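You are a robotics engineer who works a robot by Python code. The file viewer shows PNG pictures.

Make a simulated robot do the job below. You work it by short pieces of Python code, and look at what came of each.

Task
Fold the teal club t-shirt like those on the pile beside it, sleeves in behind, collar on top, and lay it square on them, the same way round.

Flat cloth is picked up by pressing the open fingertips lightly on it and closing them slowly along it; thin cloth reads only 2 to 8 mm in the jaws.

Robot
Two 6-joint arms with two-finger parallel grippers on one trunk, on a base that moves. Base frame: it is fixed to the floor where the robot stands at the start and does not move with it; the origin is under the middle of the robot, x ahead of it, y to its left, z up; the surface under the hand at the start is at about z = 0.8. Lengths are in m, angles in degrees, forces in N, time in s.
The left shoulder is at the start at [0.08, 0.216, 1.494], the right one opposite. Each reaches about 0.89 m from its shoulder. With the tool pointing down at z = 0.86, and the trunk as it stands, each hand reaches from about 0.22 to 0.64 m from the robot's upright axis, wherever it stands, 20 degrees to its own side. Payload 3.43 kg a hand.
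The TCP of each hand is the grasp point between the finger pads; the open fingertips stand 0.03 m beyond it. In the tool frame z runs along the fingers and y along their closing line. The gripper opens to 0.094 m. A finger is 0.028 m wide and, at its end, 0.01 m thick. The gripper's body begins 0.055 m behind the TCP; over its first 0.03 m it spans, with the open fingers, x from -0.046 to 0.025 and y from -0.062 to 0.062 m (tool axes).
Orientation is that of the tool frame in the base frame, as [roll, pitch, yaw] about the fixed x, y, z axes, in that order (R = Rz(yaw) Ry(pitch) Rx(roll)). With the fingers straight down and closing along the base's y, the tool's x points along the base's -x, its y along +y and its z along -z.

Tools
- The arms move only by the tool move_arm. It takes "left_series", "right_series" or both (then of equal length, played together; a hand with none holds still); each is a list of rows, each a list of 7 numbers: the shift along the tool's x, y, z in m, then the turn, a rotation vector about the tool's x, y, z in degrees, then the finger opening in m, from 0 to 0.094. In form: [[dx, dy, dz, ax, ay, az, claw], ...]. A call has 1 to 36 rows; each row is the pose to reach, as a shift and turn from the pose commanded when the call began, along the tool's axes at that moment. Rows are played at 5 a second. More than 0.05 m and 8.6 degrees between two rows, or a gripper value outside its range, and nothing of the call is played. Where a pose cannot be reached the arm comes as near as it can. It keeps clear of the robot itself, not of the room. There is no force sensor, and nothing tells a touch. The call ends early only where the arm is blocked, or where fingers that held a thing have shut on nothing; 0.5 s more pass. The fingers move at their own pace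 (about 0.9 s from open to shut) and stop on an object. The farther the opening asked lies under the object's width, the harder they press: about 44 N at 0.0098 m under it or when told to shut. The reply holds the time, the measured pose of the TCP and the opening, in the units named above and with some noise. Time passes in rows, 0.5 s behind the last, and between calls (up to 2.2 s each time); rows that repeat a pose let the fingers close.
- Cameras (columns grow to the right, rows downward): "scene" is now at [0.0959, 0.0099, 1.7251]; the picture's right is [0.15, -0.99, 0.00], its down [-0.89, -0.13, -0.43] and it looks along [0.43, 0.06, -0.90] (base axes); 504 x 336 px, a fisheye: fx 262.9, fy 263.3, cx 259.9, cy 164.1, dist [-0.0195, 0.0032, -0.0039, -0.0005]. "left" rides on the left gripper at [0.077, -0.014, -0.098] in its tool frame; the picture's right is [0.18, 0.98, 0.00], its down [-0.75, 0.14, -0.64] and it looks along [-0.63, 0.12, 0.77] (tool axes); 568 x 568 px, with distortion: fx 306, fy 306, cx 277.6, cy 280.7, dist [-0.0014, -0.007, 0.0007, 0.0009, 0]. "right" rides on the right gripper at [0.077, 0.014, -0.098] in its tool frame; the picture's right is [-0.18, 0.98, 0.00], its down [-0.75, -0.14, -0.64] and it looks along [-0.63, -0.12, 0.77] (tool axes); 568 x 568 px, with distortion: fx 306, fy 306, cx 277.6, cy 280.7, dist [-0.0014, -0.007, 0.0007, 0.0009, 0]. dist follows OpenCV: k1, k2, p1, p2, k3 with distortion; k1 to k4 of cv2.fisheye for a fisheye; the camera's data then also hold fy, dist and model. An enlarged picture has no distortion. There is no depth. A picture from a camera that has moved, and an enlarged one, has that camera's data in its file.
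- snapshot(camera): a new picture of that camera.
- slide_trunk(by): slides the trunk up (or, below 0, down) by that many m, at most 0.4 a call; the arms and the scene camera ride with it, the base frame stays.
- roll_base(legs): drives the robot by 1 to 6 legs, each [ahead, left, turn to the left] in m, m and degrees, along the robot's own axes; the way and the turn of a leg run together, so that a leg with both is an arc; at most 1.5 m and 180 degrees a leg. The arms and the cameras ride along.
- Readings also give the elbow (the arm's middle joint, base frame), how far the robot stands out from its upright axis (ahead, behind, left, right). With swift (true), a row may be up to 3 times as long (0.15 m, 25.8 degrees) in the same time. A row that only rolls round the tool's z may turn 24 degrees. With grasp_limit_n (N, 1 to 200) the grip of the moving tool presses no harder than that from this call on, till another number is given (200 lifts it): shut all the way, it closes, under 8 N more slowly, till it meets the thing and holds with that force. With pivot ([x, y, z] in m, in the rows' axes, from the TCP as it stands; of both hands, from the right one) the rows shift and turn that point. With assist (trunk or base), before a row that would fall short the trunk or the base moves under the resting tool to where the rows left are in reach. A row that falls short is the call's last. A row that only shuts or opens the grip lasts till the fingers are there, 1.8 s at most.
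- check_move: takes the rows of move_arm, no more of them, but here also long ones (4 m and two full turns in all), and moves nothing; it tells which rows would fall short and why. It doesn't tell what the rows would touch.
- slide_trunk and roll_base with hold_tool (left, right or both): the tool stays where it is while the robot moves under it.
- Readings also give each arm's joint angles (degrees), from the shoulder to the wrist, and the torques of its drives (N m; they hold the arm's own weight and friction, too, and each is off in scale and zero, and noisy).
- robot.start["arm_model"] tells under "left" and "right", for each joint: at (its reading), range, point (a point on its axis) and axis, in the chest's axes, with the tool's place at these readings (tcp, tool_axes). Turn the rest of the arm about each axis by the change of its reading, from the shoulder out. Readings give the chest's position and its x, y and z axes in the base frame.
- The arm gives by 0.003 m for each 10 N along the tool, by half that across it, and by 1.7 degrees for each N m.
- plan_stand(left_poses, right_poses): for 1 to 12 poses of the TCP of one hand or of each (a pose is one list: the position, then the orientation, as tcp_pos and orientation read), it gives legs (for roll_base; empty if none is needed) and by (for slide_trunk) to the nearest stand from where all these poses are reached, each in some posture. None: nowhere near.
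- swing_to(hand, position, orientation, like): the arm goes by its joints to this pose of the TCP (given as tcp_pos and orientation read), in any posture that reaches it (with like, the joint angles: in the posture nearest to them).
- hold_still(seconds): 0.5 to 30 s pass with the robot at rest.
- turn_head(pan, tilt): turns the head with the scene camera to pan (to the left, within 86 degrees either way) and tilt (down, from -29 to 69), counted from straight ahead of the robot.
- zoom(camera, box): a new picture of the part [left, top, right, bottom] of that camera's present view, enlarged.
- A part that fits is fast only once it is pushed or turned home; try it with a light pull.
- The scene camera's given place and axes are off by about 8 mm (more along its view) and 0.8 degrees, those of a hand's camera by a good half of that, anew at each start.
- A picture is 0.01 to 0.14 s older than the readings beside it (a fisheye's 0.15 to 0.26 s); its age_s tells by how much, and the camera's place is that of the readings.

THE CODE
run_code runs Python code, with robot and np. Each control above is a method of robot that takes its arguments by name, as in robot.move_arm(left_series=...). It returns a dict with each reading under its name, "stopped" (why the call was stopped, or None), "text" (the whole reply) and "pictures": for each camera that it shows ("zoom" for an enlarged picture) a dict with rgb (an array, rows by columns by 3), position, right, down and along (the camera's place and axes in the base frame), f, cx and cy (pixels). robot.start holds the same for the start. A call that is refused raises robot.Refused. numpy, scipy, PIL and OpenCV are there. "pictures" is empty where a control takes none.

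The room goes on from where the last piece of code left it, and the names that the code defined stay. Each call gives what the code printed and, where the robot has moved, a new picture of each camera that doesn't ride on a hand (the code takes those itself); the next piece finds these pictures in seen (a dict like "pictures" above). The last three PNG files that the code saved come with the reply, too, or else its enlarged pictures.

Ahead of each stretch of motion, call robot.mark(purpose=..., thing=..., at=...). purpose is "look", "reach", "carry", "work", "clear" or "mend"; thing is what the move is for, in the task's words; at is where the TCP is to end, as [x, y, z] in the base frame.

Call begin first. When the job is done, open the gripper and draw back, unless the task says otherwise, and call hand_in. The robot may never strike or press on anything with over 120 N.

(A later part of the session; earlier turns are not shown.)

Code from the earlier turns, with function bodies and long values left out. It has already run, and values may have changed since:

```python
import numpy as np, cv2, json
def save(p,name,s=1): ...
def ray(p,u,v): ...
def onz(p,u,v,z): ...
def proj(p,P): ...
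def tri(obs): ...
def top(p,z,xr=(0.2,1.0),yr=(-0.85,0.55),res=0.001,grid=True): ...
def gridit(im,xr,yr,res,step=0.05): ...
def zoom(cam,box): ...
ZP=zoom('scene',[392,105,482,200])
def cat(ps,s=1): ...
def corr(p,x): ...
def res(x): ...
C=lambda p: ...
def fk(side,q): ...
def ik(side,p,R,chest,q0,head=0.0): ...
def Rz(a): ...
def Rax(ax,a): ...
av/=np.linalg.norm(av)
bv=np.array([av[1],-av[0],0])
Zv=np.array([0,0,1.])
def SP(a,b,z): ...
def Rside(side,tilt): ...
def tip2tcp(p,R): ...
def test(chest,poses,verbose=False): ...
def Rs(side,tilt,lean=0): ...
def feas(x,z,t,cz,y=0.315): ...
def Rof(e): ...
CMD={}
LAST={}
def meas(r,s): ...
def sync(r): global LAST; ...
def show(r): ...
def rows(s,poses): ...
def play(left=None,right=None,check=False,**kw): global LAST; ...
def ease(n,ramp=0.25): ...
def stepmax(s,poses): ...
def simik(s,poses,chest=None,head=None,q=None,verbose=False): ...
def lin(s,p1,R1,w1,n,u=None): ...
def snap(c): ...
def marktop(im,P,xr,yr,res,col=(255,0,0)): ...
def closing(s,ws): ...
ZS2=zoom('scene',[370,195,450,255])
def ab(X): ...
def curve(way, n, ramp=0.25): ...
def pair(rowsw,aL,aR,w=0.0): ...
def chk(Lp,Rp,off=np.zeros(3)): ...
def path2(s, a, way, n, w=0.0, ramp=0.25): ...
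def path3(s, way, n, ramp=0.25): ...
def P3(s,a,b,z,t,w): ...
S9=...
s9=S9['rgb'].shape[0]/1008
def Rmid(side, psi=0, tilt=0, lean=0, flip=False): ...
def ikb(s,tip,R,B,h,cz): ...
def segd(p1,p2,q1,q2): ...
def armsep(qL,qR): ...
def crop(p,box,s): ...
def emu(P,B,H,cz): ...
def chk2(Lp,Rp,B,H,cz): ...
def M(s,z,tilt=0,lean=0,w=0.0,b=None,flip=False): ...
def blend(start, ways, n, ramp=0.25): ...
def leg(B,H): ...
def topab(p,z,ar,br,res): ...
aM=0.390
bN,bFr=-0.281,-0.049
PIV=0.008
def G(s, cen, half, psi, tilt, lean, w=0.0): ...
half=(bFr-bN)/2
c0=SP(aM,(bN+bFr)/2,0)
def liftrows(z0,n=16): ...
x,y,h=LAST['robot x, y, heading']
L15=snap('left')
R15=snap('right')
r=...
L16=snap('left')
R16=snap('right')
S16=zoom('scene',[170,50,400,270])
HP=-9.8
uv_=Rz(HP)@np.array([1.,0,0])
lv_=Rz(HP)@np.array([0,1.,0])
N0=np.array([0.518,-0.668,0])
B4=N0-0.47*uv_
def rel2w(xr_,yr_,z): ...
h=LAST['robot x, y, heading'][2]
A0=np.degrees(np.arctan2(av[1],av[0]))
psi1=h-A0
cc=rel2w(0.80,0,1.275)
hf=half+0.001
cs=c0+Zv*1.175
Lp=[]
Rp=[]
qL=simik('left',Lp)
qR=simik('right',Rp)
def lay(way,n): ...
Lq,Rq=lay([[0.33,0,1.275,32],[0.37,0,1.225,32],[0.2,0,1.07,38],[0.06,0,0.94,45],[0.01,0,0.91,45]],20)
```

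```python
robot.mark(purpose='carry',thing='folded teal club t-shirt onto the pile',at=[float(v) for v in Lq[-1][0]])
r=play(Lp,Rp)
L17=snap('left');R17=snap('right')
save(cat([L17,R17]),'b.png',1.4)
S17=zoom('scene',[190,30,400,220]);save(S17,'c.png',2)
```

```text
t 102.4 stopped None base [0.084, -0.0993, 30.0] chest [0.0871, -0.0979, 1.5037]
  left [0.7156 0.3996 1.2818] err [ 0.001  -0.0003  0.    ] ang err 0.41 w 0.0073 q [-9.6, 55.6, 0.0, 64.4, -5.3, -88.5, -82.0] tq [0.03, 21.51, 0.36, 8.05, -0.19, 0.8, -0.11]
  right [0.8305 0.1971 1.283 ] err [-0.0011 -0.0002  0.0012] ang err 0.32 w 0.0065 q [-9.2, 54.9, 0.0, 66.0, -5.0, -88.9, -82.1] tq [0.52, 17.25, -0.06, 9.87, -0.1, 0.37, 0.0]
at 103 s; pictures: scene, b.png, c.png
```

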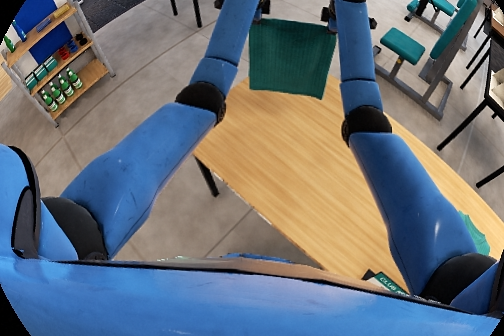

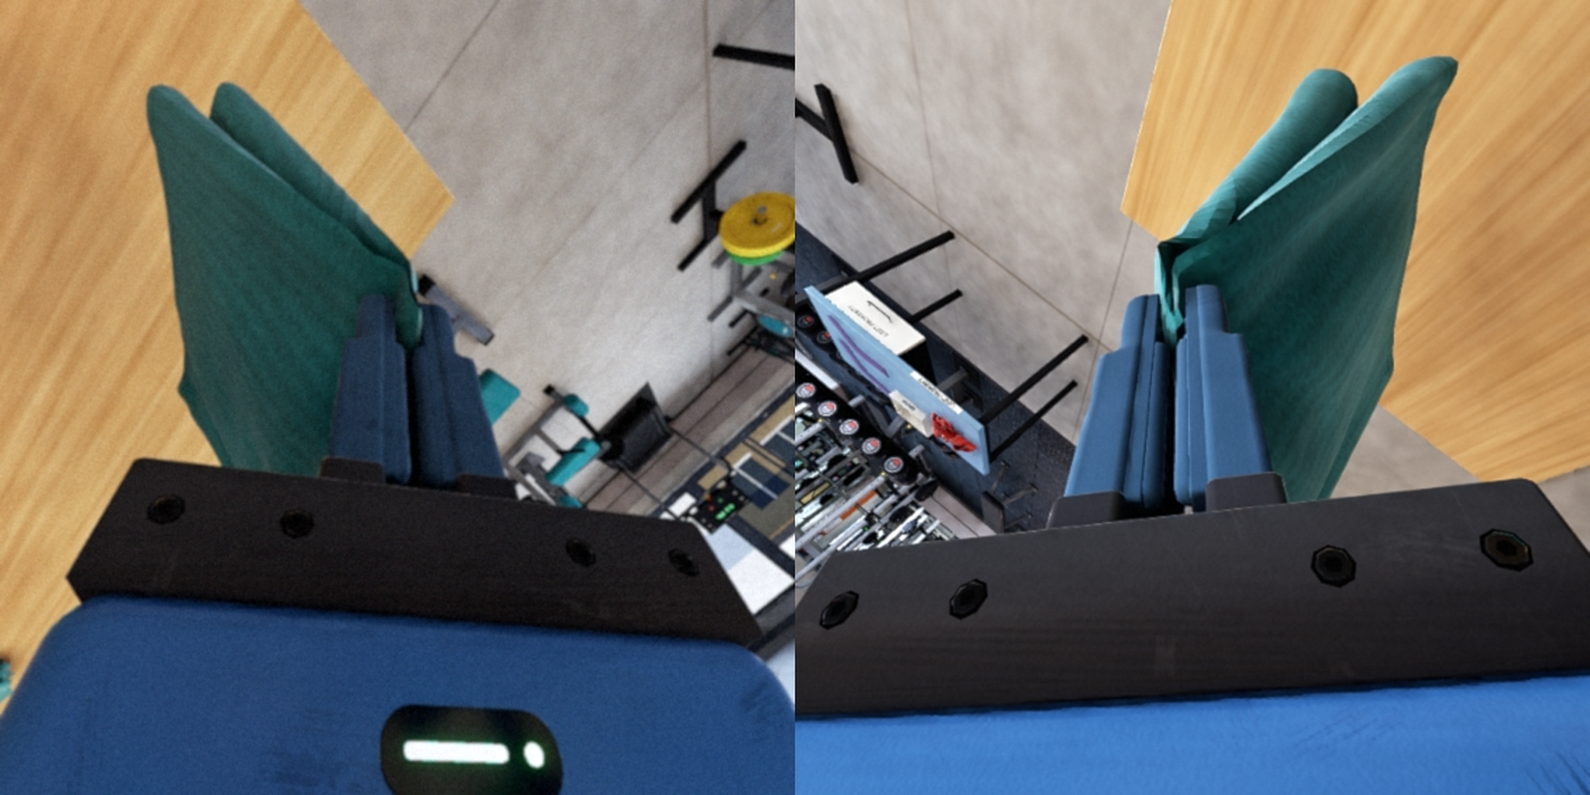

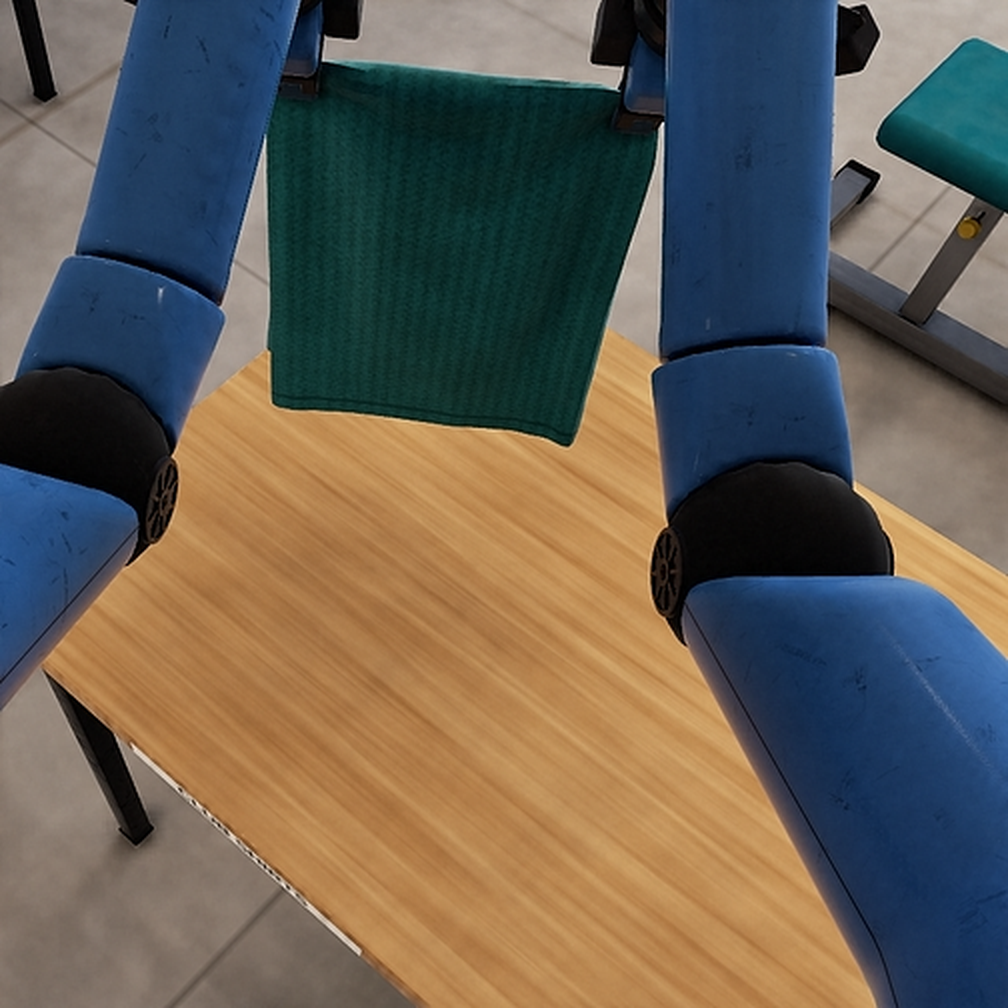

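```python
lg=leg(B4,HP);print(lg)
r=robot.roll_base(legs=[lg]);sync(r);show(r);print(r['text'][-400:])
L18=snap('left');R18=snap('right')
save(cat([L18,R18]),'b.png',1.4)
S18=zoom('scene',[205,20,385,215]);save(S18,'c.png',2)
```

```text
[-0.11672476393219508, -0.48572461418246415, -39.8]
t 107.1 stopped None base [0.0572, -0.5793, -8.6] chest [0.0629, -0.5769, 1.5037]
  left [ 0.8639 -0.5831  1.2808] err [0. 0. 0.] ang err 0.0 w 0.0073 q [-9.5, 55.5, 0.0, 64.5, -5.1, -88.6, -81.9] tq [0.07, 21.76, 0.25, 8.34, 0.03, 0.78, -0.06]
  right [ 0.8271 -0.8131  1.2827] err [0. 0. 0.] ang err 0.0 w 0.0065 q [-9.2, 55.1, 0.0, 65.6, -4.8, -88.9, -82.1] tq [0.74, 17.17, 0.01, 9.38, -0.22, 0.38, 0.04]
9, -82.1]
right_joint torques: [0.74, 17.17, 0.01, 9.38, -0.22, 0.38, 0.04]
right_elbow: [0.426, -0.801, 1.327]
trunk travel left (down, up): [-0.835, 0.005]
robot x, y, heading: [0.0572, -0.5793, -8.6]
stands out: [0.82, 0.41, 0.35, 0.37]
chest position: [0.0629, -0.5769, 1.5037]
chest axes: [[0.9885, -0.1511, -0.0009], [0.1511, 0.9885, -0.0016], [0.0012, 0.0015, 1.0]]
head pan, tilt: [8.5, 64.2]
at 108 s; pictures: scene, b.png, c.png
```

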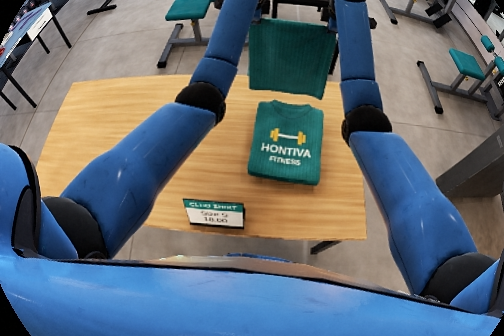

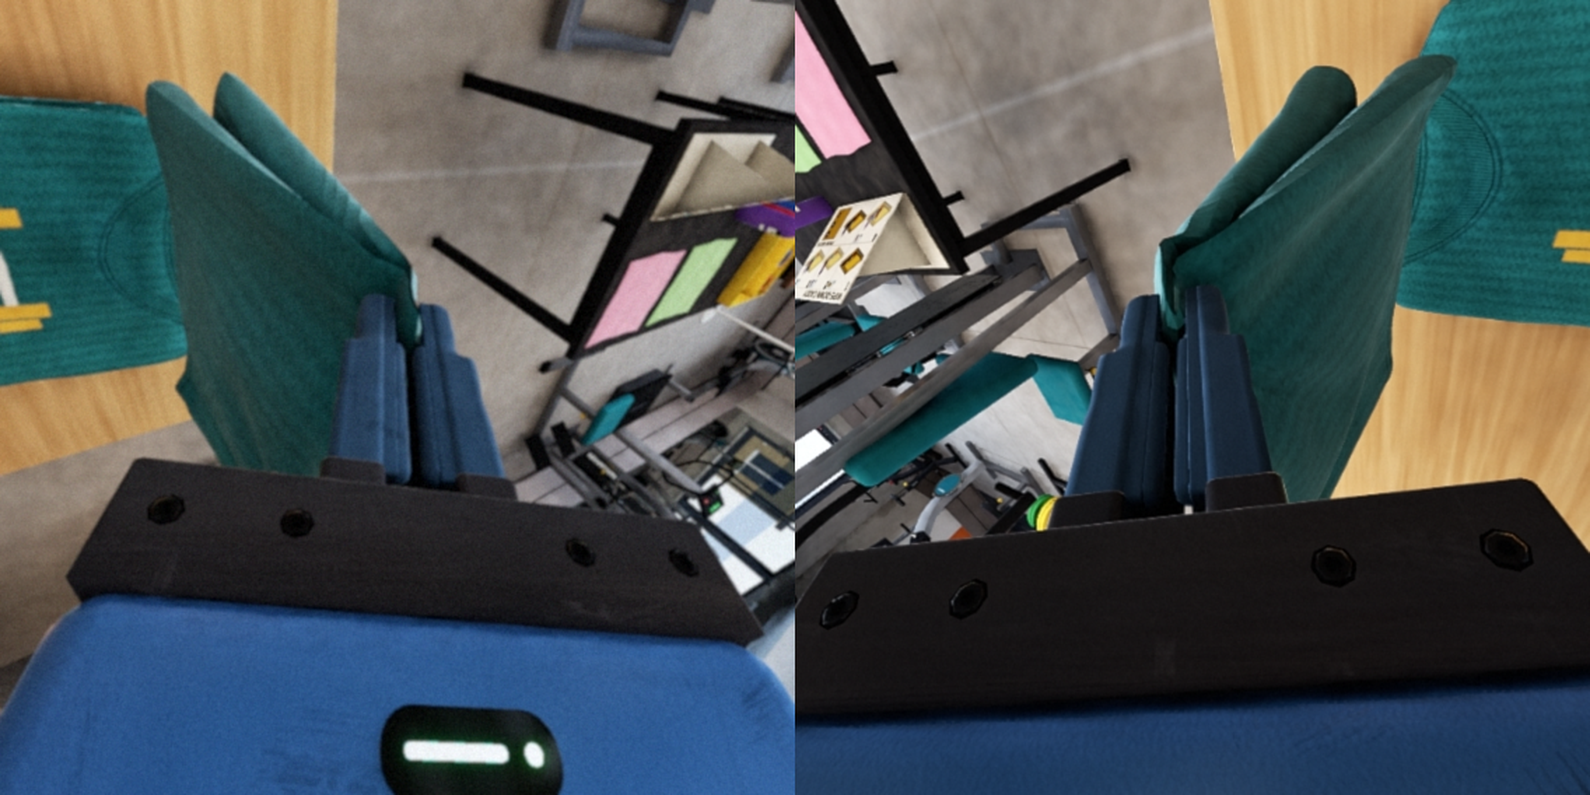

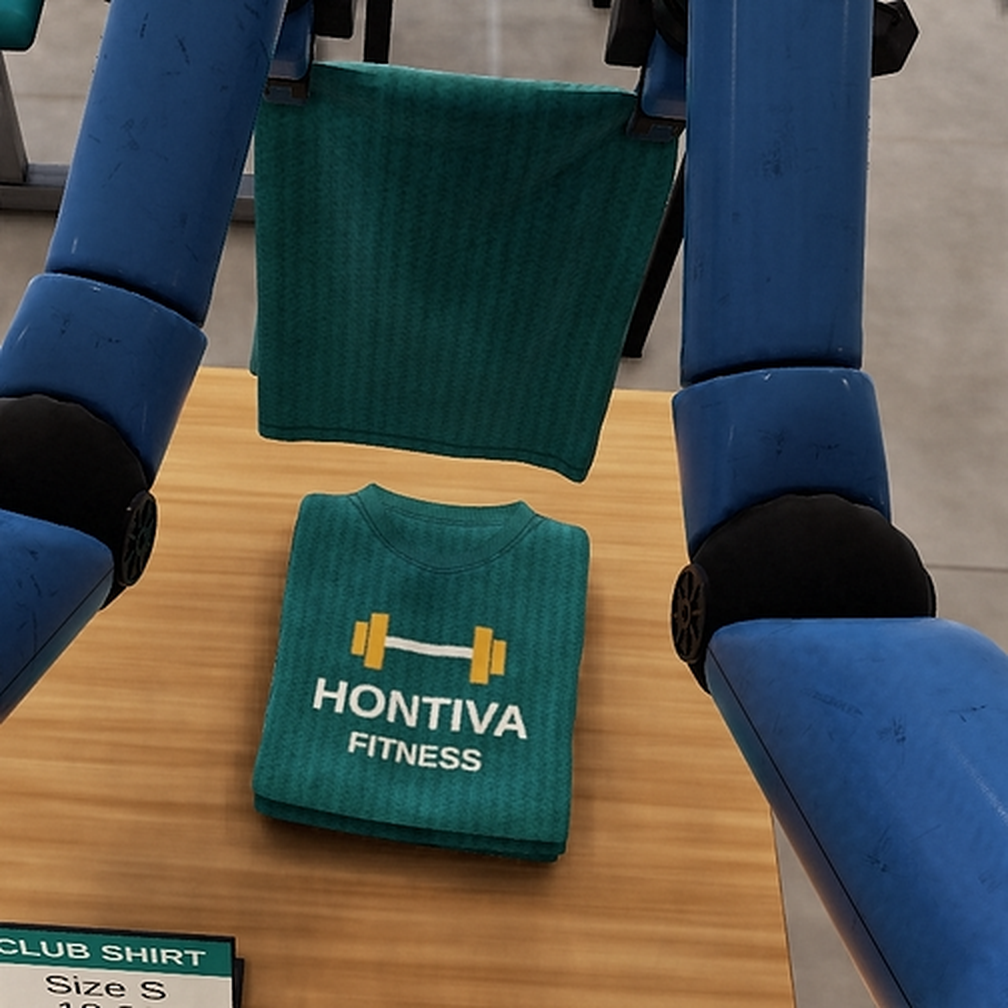

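```python
ZQ=zoom('scene',[240,95,335,190]);save(ZQ,'a.png',1.7)
def pd(X): return np.round([(X-N0)@uv_,(X-N0)@lv_,X[2]],4)
for nm,(p1,p2) in {'H foot':((189,481),(313,706)),'A foot':((466,554),(527,740)),'cL':((210,216),(374,483)),'cR':((401,260),(522,500)),'wL':((245,374),(371,613)),'wR':((403,479),(488,684))}.items():
    X,e=tri([(C(ZP),p1[0]/1.7,p1[1]/1.7),(C(S18),p2[0]/2,p2[1]/2)]);print(nm,X,e,pd(X))
X,e=tri([(C(ZS2),669/1.7,340/1.7),(C(S18),235/2,937/2)]);print('sign top right',X,e,pd(X))
for nm,o in {'hem L':[(C(S18),260/2,435/2),(L18,150/1.4,85/1.4)],'hem R':[(C(S18),583/2,482/2),(R18,(1456-795)/1.4,58/1.4)],'hem R2':[(L18,176/1.4,388/1.4),(R18,(1456-795)/1.4,58/1.4)],'hem L2':[(L18,150/1.4,85/1.4),(R18,(1393-795)/1.4,370/1.4)],'sh L':[(C(S18),251/2,374/2),(L18,228/1.4,72/1.4)]}.items():
    X,e=tri(o);print(nm,e,pd(X))
for s in ('left','right'): print(s,pd(CMD[s][0]+PIV*CMD[s][1][:,2]))
def toppd(p,z,dr=(-0.1,0.45),lr=(-0.25,0.25),res=0.0007):
    A=np.arange(lr[1],lr[0],-res);Bq=np.arange(dr[1],dr[0],-res);AA,BB=np.meshgrid(A,Bq)
    P=N0+AA.reshape(-1,1)*lv_+BB.reshape(-1,1)*uv_+z*Zv
    uv=np.nan_to_num(proj(p,P),nan=-10).astype(np.float32)
    return gridit(cv2.remap(p['rgb'],uv[:,0].reshape(AA.shape),uv[:,1].reshape(AA.shape),cv2.INTER_CUBIC),dr,lr,res)
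save(np.concatenate([toppd(C(ZQ),0.87),toppd(C(ZP),0.87)],1),'b.png')
save(np.concatenate([toppd(L18,0.87),toppd(R18,0.87)],1),'c.png')
```

```text
H foot [ 0.6328 -0.6059  0.8584] [0.0021, 0.0021] [0.1026 0.0808 0.8584]
A foot [ 0.5994 -0.7907  0.8587] [0.0005, 0.0005] [ 0.1011 -0.107   0.8587]
cL [ 0.8909 -0.6702  0.845 ] [0.001, 0.001] [0.3678 0.0613 0.845 ]
cR [ 0.8679 -0.8143  0.846 ] [0.0013, 0.0013] [ 0.3697 -0.0846  0.846 ]
wL [ 0.7291 -0.6602  0.8604] [0.0009, 0.0009] [0.2067 0.0436 0.8604]
wR [ 0.6565 -0.7619  0.8564] [0.0007, 0.0007] [ 0.1524 -0.0689  0.8564]
sign top right [ 0.4005 -0.5442  0.9392] [0.0012, 0.0012] [-0.1369  0.1019  0.9392]
hem L [0.0018, 0.0018] [0.3206 0.1626 0.9489]
hem R [0.0021, 0.0021] [ 0.309  -0.1243  0.9537]
hem R2 [0.0011, 0.0011] [ 0.3103 -0.1253  0.9449]
hem L2 [0.0042, 0.0042] [0.319  0.1591 0.9363]
sh L [0.0013, 0.0013] [0.3707 0.1796 0.9688]
left [0.3306 0.1426 1.274 ]
right [ 0.3335 -0.0903  1.2759]
at 109 s; pictures: a.png, b.png, c.png
```

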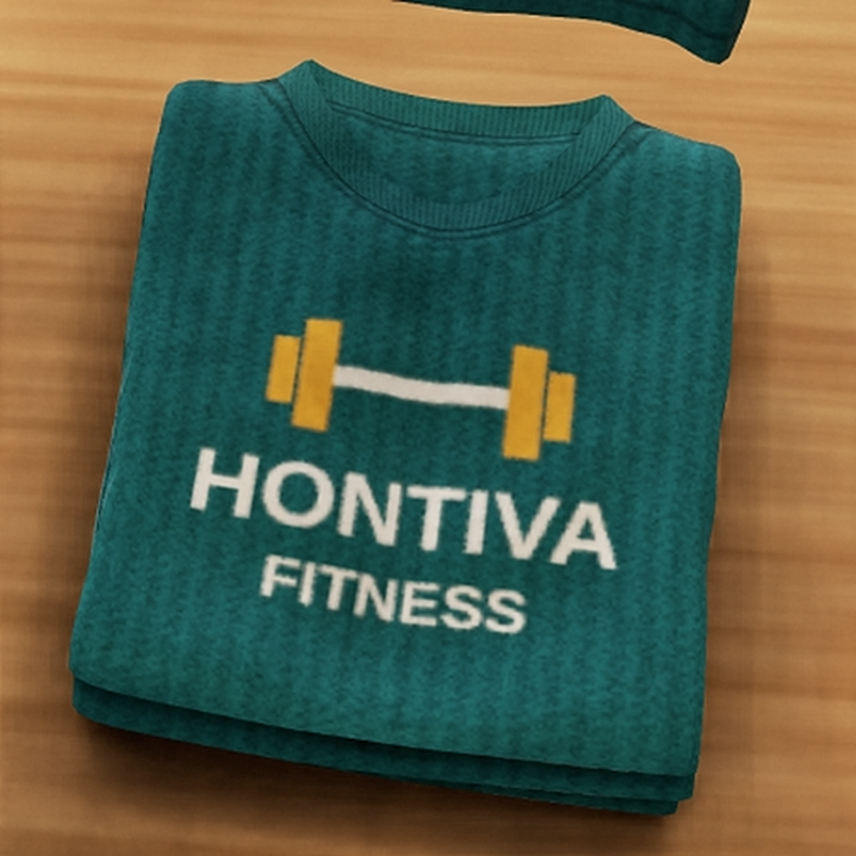

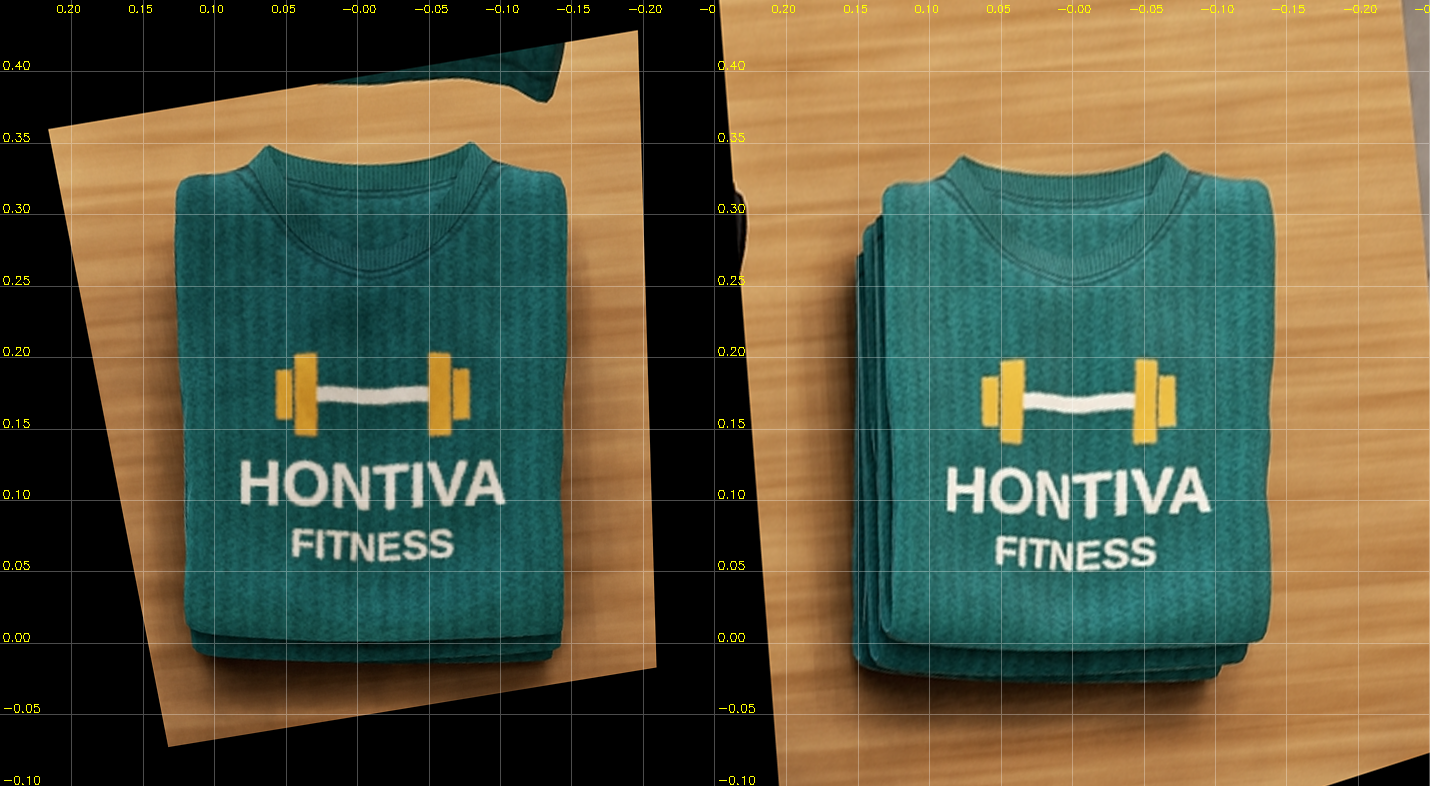

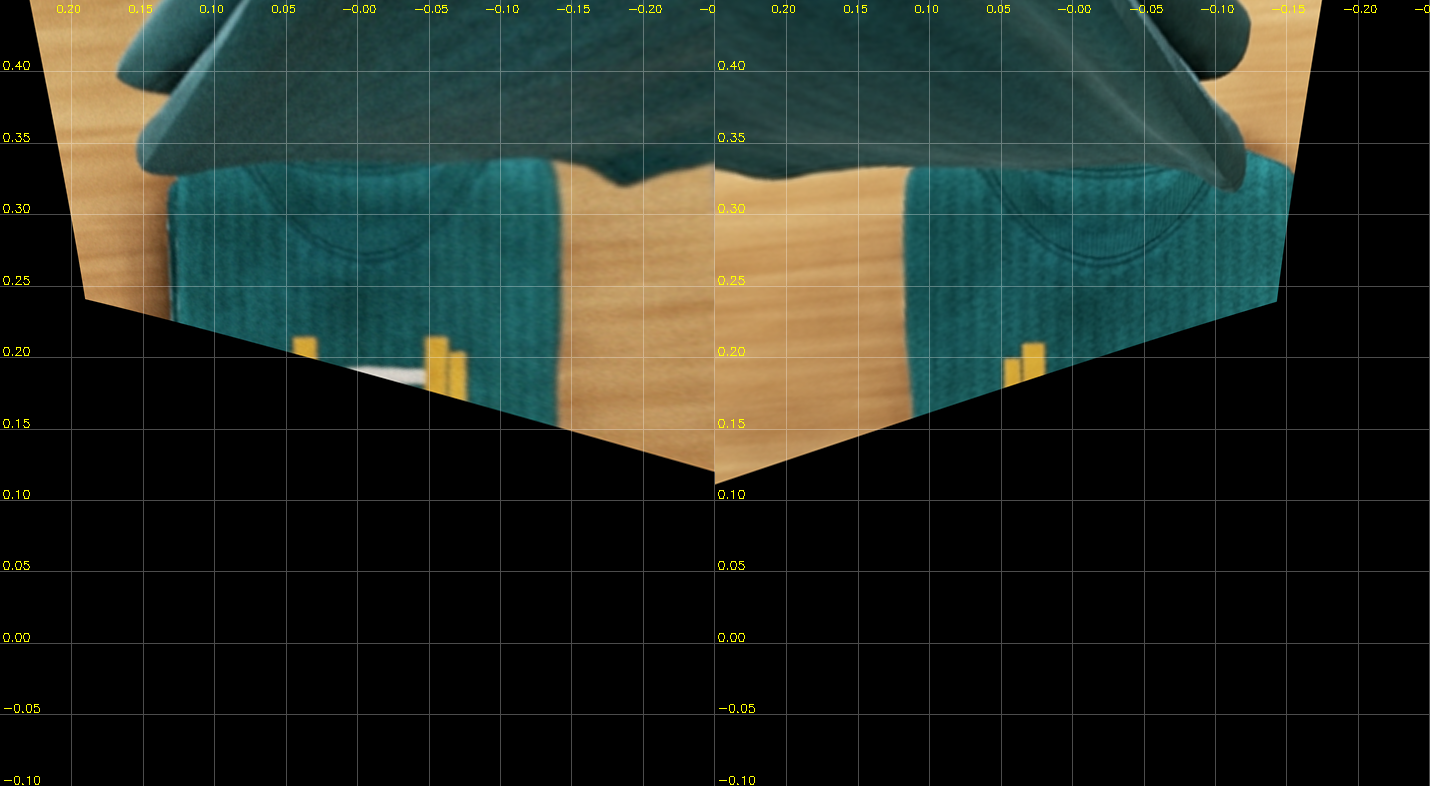

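```python
LC=-0.013
def lay2(way,n,ramp=0.2):
    pl=CMD['left'][0]+PIV*CMD['left'][1][:,2];pr=CMD['right'][0]+PIV*CMD['right'][1][:,2]
    c_=pd((pl+pr)/2);dv=pl-pr;yaw0=np.degrees(np.arctan2(dv[1],dv[0]))-90
    t0=np.degrees(np.arccos(-CMD['left'][1][2,2]))
    c=curve([[c_[0],c_[1],c_[2],t0,yaw0]]+way,n,ramp);Lq=[];Rq=[]
    for d,l,z,t,yw in c:
        cen=N0+d*uv_+l*lv_+z*Zv
        Lq.append(G('left',cen,hf,yw-A0,t,0));Rq.append(G('right',cen,hf,yw-A0,t,0))
    return Lq,Rq,c
way=[[0.364,LC+0.004,1.225,33,HP],[0.362,LC,1.19,33,HP],[0.335,LC,1.158,34,HP],[0.19,LC,1.035,38,HP],[0.07,LC,0.93,36,HP],[0.022,LC,0.896,33,HP]]
Lq,Rq,c=lay2(way,32)
print(c[::3]);txt=chk(Lq,Rq);print(txt,stepmax('left',Lq))
# clearance of the left gripper's axis from the sign's top edge
sg=np.array([-0.137,0.94])
for P in Lq[-6:]:
    tip=pd(P[0]+0.03*P[1][:,2])[[0,2]];ax=-np.array([P[1][:,2]@uv_,P[1][2,2]]);v=sg-tip
    print(round(v@ax,3),round(abs(v[0]*ax[1]-v[1]*ax[0]),3),end=' | ')
if txt.startswith('every row'):
    r=play(Lq,Rq)
    L19=snap('left');R19=snap('right')
    save(cat([L19,R19]),'b.png',1.4)
    S19=zoom('scene',[215,80,365,230]);save(S19,'c.png',2)
    save(toppd(C(S19),0.878),'a.png')
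```

```text
[[ 0.3364  0.0221  1.2719 31.954  -9.1762]
 [ 0.3562  0.0021  1.2507 32.6973 -9.6195]
 [ 0.3631 -0.0123  1.2022 33.     -9.8   ]
 [ 0.3298 -0.013   1.1527 34.1741 -9.8   ]
 [ 0.2842 -0.013   1.1114 35.8415 -9.8   ]
 [ 0.2358 -0.013   1.0725 37.37   -9.8   ]
 [ 0.1878 -0.013   1.0331 37.9992 -9.8   ]
 [ 0.1418 -0.013   0.9918 37.6257 -9.8   ]
 [ 0.0955 -0.013   0.9507 36.6806 -9.8   ]
 [ 0.0526 -0.013   0.9171 35.1938 -9.8   ]
 [ 0.0265 -0.013   0.899  33.3352 -9.8   ]]
every row is in reach (np.float64(0.0214), np.float64(0.72))
0.151 0.156 | 0.15 0.142 | 0.148 0.13 | 0.147 0.121 | 0.146 0.114 | 0.146 0.109 | t 115.6 stopped None base [0.057, -0.5797, -8.6] chest [0.0615, -0.5794, 1.5037]
  left [ 0.5524 -0.571   0.9031] err [-0.0007 -0.0025  0.0004] ang err 0.14 w 0.0073 q [-24.1, -4.7, 0.0, 89.7, -14.9, -55.2, -61.9] tq [0.04, 7.56, 0.07, 7.68, -0.14, 0.35, -0.07]
  right [ 0.5128 -0.8015  0.9026] err [-0.0005 -0.0024 -0.0001] ang err 0.28 w 0.0065 q [-12.8, -8.6, 0.0, 93.4, -9.1, -52.9, -72.8] tq [0.46, 4.55, -0.19, 9.37, -0.06, 0.18, -0.01]
at 116 s; pictures: scene, b.png, c.png, a.png
```

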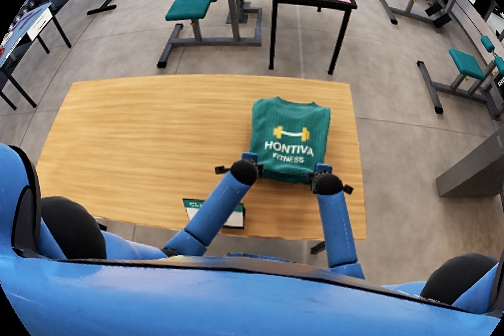

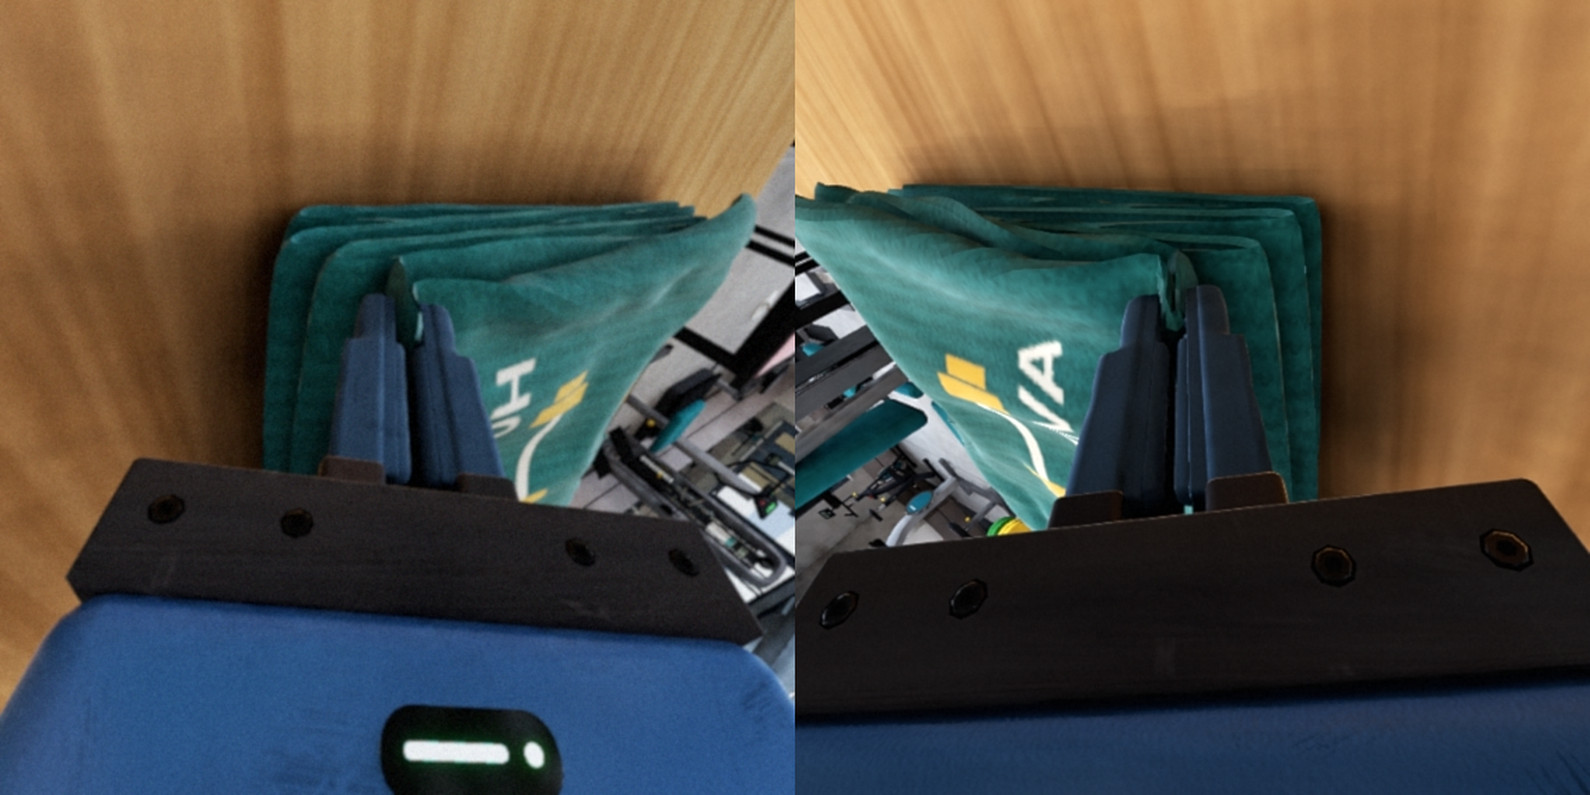

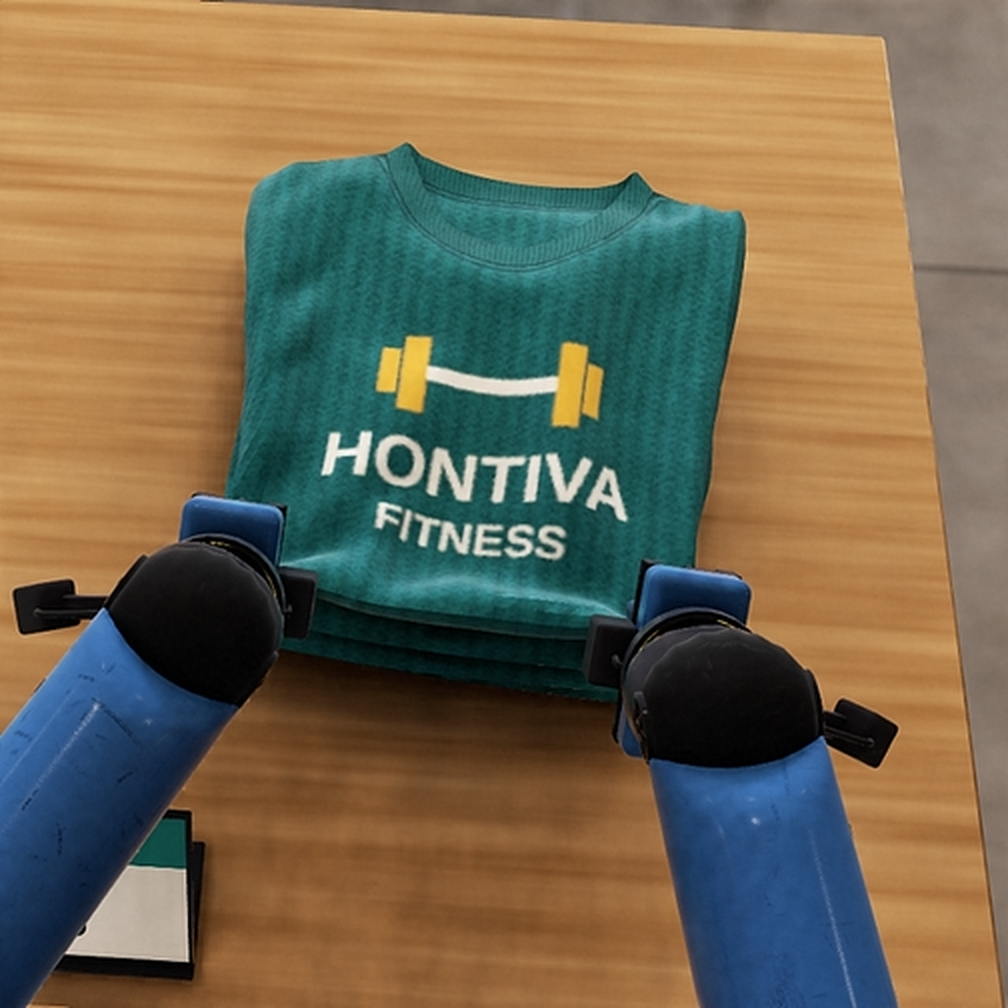

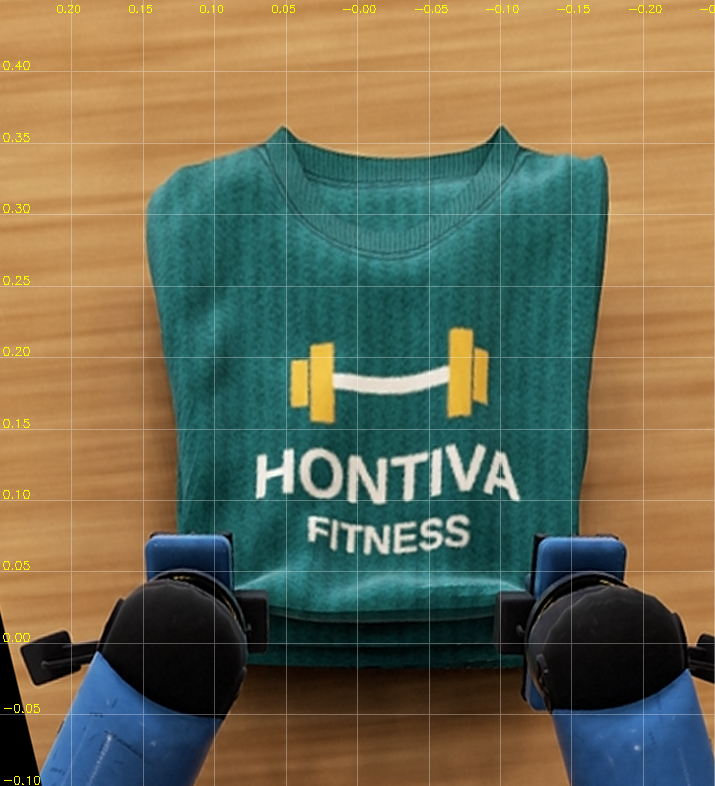

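```python
show(LAST)
ZL19=zoom('left',[270,90,568,330]);ZR19=zoom('right',[0,80,300,320])
save(ZL19,'a.png',1.7);save(ZR19,'b.png',1.7)
ZQ2=zoom('scene',[240,85,340,185]);save(ZQ2,'c.png',2)
```

```text
t 115.6 stopped None base [0.057, -0.5797, -8.6] chest [0.0615, -0.5794, 1.5037]
  left [ 0.5524 -0.571   0.9031] err [-0.0007 -0.0025  0.0004] ang err 0.14 w 0.0073 q [-24.1, -4.7, 0.0, 89.7, -14.9, -55.2, -61.9] tq [0.04, 7.56, 0.07, 7.68, -0.14, 0.35, -0.07]
  right [ 0.5128 -0.8015  0.9026] err [-0.0005 -0.0024 -0.0001] ang err 0.28 w 0.0065 q [-12.8, -8.6, 0.0, 93.4, -9.1, -52.9, -72.8] tq [0.46, 4.55, -0.19, 9.37, -0.06, 0.18, -0.01]
at 116 s; pictures: a.png, b.png, c.png
```

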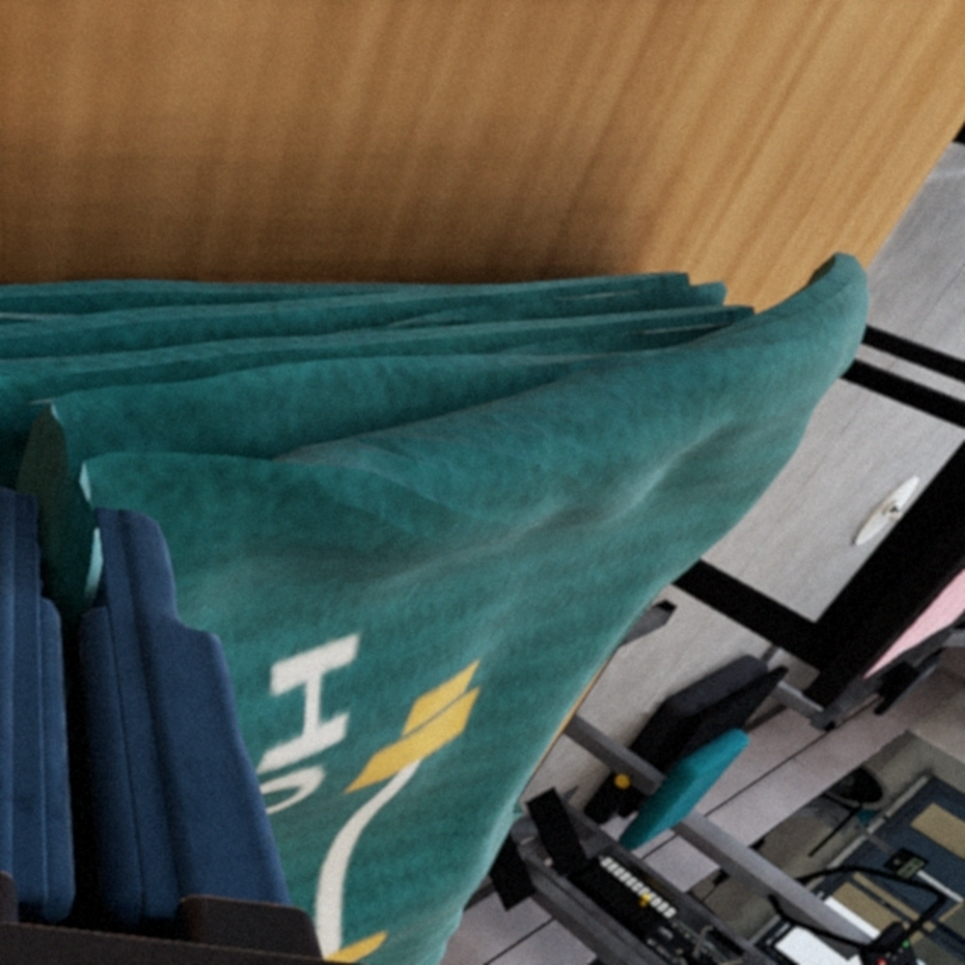

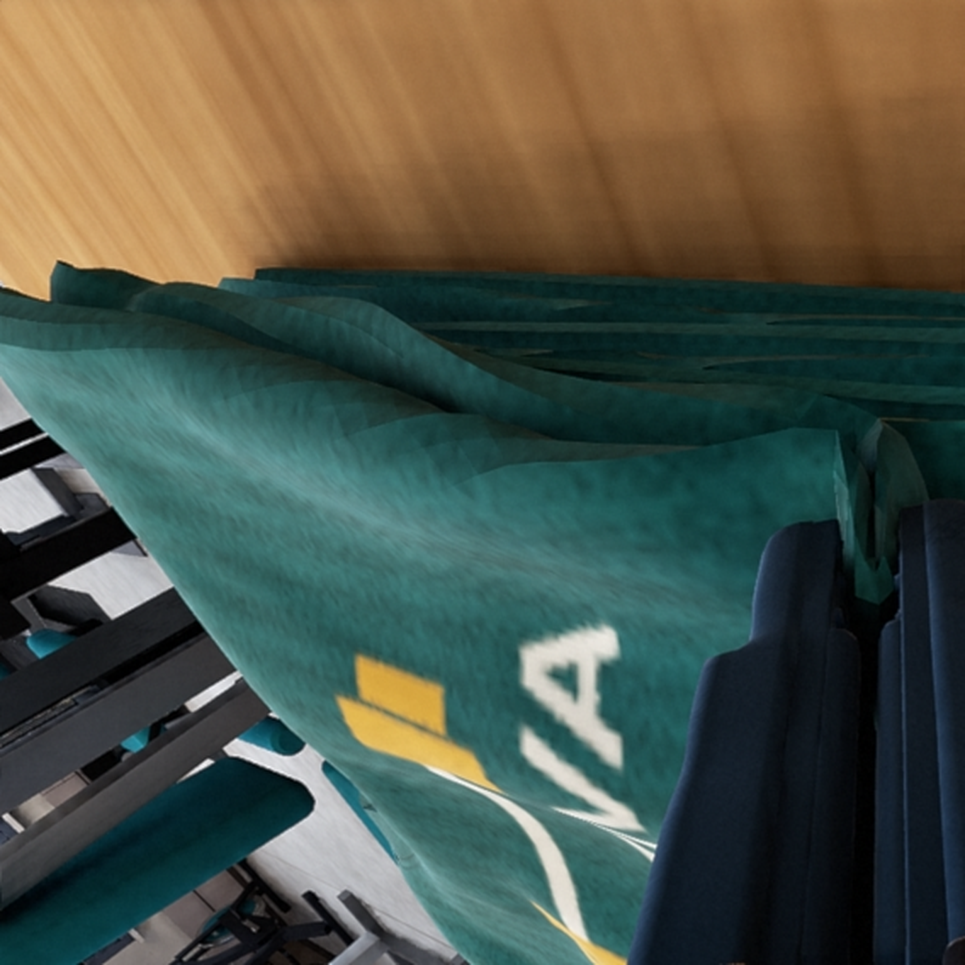

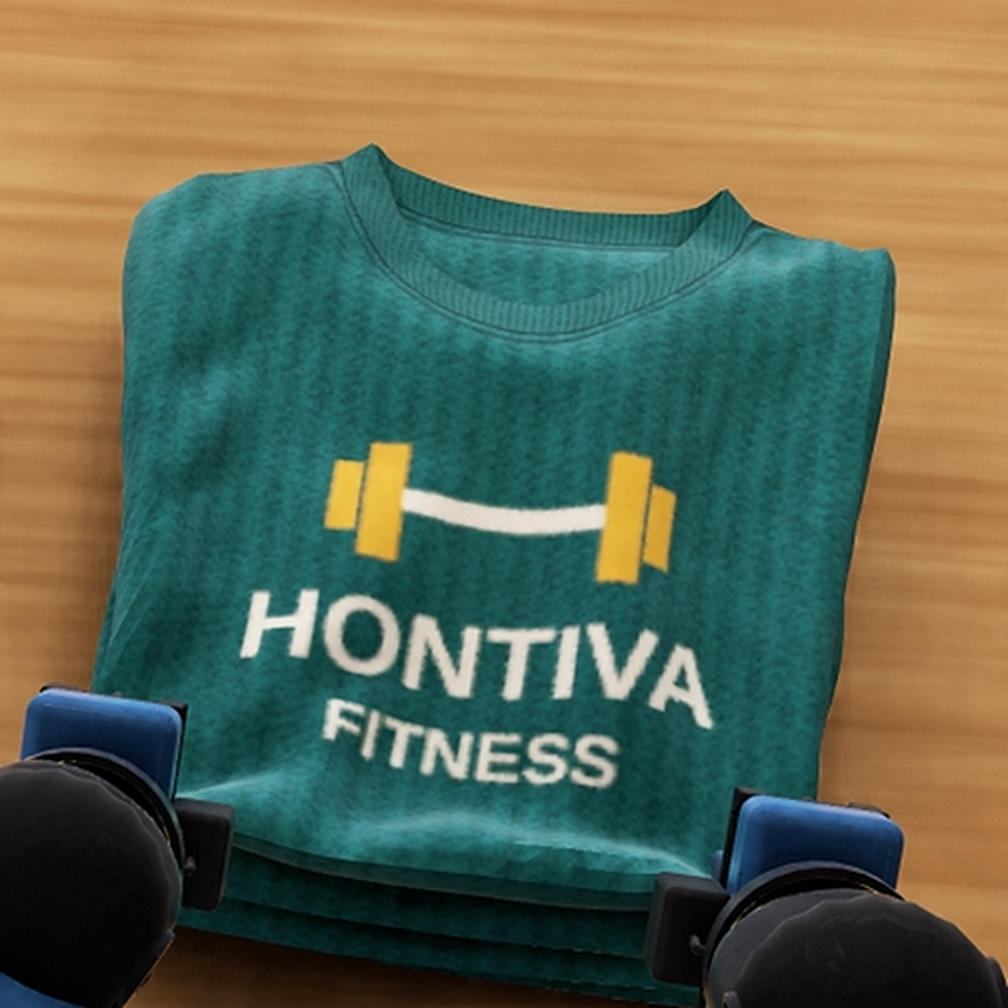

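```python
Q=C(ZQ2)
obs={'H foot':[(Q,240/2,656/2),(ZL19,358/1.7,634/1.7)],'H top':[(Q,252/2,590/2),(ZL19,355/1.7,660/1.7)],
'H foot b':[(Q,240/2,656/2),(ZL19,272/1.7,668/1.7)],'H top b':[(Q,252/2,590/2),(ZL19,358/1.7,634/1.7)],
'wL top':[(Q,335/2,460/2),(ZL19,479/1.7,660/1.7)],'wR top':[(Q,676/2,490/2),(ZR19,355/1.7,655/1.7)],'wR bot':[(Q,668/2,568/2),(ZR19,444/1.7,686/1.7)],
'A foot':[(Q,713/2,727/2),(ZR19,615/1.7,626/1.7)],
'shL':[(Q,133/2,220/2),(ZL19,838/1.7,254/1.7)],'shL2':[(Q,198/2,175/2),(ZL19,865/1.7,275/1.7)],
'hemR':[(Q,892/2,262/2),(ZR19,58/1.7,261/1.7)]}
for k,o in obs.items():
    X,e=tri(o);print(k,e,pd(X))
for z in (0.865,0.88):
    print(z,[pd(onz(Q,u/2,v/2,z))[:2] for u,v in ((122,290),(124,450),(108,600),(92,690),(893,270),(878,430),(845,600),(820,780))])
a=toppd(Q,0.875,res=0.0006);b=toppd(C(ZQ),0.855,res=0.0006)
hsv=cv2.cvtColor(toppd(C(ZQ),0.855,res=0.0006),cv2.COLOR_RGB2HSV)
m=((hsv[...,0]>70)&(hsv[...,0]<105)&(hsv[...,1]>80)).astype(np.uint8);m[:110]=0
m=cv2.morphologyEx(m,cv2.MORPH_CLOSE,np.ones((9,9),np.uint8))
cs_,_=cv2.findContours(m,cv2.RETR_EXTERNAL,cv2.CHAIN_APPROX_NONE);PILE=max(cs_,key=cv2.contourArea)
cv2.drawContours(a,[PILE],-1,(255,0,0),1);save(a,'a.png')
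```

```text
H foot [0.0083, 0.0083] [0.1021 0.0758 0.8894]
H top [0.0025, 0.0025] [0.1238 0.0682 0.8875]
H foot b [0.0005, 0.0005] [0.0972 0.07   0.8847]
H top b [0.0011, 0.0011] [0.1283 0.0694 0.8819]
wL top [0.0012, 0.0012] [0.1938 0.0451 0.8817]
wR top [0.0031, 0.0031] [ 0.1982 -0.0925  0.8927]
wR bot [0.0025, 0.0025] [ 0.1619 -0.0916  0.8919]
A foot [0.0021, 0.0021] [ 0.1003 -0.1151  0.8812]
shL [0.0035, 0.0035] [0.3148 0.1464 0.8618]
shL2 [0.0053, 0.0053] [0.3508 0.1316 0.8575]
hemR [0.0005, 0.0005] [ 0.357  -0.1798  0.8506]
0.865 [array([0.2763, 0.1478]), array([0.1965, 0.1332]), array([0.1251, 0.1274]), array([0.0839, 0.1266]), array([ 0.3412, -0.1775]), array([ 0.2575, -0.1745]), array([ 0.1733, -0.1647]), array([ 0.0909, -0.1589])]
0.88 [array([0.2651, 0.1456]), array([0.1867, 0.1312]), array([0.1166, 0.1256]), array([0.0761, 0.1247]), array([ 0.3289, -0.1741]), array([ 0.2467, -0.1711]), array([ 0.164 , -0.1615]), array([ 0.0829, -0.1558])]
at 116 s; pictures: a.png
```

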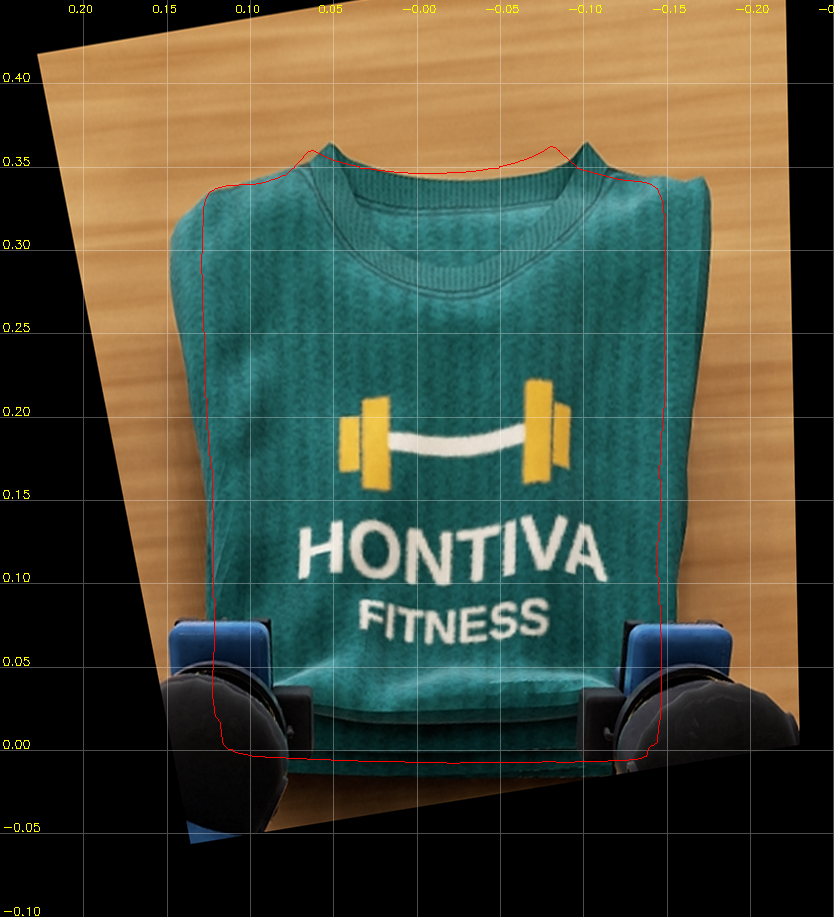

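```python
def T(s,d,l,z,tilt=0,lean=0,w=0.0,yaw=0):
    # fingertip pose in the pile's axes; lean>0: fingers point inward
    R=Rmid(s,HP+yaw-A0,tilt,lean if s=='left' else -lean,flip=(s=='right'))
    return (tip2tcp(N0+d*uv_+l*lv_+z*Zv,R),R,w)
tl=pd(CMD['left'][0]+0.03*CMD['left'][1][:,2]);tr=pd(CMD['right'][0]+0.03*CMD['right'][1][:,2]);print(tl,tr)
rel=[(-0.001,0.002,0.0,33,0.0),(-0.002,0.004,-0.001,33,0.0),(-0.005,0.004,0.0005,33,0.016),(-0.009,0.004,0.003,33,0.026),(-0.014,0.004,0.006,32,0.036),(-0.02,0.004,0.009,30,0.042),(-0.026,0.004,0.015,27,0.044),(-0.03,0.004,0.027,24,0.044),(-0.031,0.004,0.045,21,0.044),(-0.029,0.004,0.062,18,0.044),(-0.026,0.004,0.072,16,0.044)]
Lp=[T('left',tl[0]+a_,tl[1]+b_+max(0,c_-0.015)*0.5,tl[2]+c_,t,0,w) for a_,b_,c_,t,w in rel]
Rp=[T('right',tr[0]+a_,tr[1]+b_-max(0,c_-0.015)*0.5,tr[2]+c_,t,0,w) for a_,b_,c_,t,w in rel]
for P in Lp:
    tip=pd(P[0]+0.03*P[1][:,2])[[0,2]];ax=-np.array([P[1][:,2]@uv_,P[1][2,2]]);v=sg-tip
    print(round(v@ax,3),round(abs(v[0]*ax[1]-v[1]*ax[0]),3),end=' | ')
txt=chk(Lp,Rp);print(txt,stepmax('left',Lp))
if txt.startswith('every row'):
    robot.mark(purpose='clear',thing='folded teal club t-shirt',at=[float(v) for v in Lp[-1][0]])
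    r=play(Lp,Rp)
    L20=snap('left');R20=snap('right');save(cat([L20,R20]),'b.png',1.4)
    ZQ3=zoom('scene',[238,88,342,192]);save(ZQ3,'c.png',2)
    a=toppd(C(ZQ3),0.875,res=0.0006);cv2.drawContours(a,[PILE],-1,(255,0,0),1);save(a,'a.png')
```

```text
[0.034  0.104  0.8775] [ 0.034  -0.13    0.8775]
0.145 0.109 | 0.145 0.107 | 0.142 0.105 | 0.138 0.103 | 0.131 0.103 | 0.122 0.104 | 0.108 0.108 | 0.09 0.114 | 0.067 0.124 | 0.044 0.135 | 0.031 0.142 | every row is in reach (np.float64(0.0207), np.float64(3.0))
t 119.4 stopped None base [0.057, -0.5797, -8.6] chest [0.0613, -0.5795, 1.5037]
  left [ 0.5404 -0.5356  0.9775] err [-0.0006 -0.0022 -0.0008] ang err 0.17 w 0.045 q [-16.5, -1.7, 0.0, 104.4, -4.1, -87.2, -75.0] tq [-0.32, 7.62, 0.0, 7.91, -0.09, 0.4, 0.02]
  right [ 0.4914 -0.8216  0.9772] err [-0.     -0.0014 -0.0011] ang err 0.41 w 0.045 q [-7.3, -4.4, 0.0, 107.2, -2.0, -86.7, -82.0] tq [0.62, 5.92, -0.03, 9.37, 0.0, 0.19, 0.0]
at 119 s; pictures: scene, b.png, c.png, a.png
```

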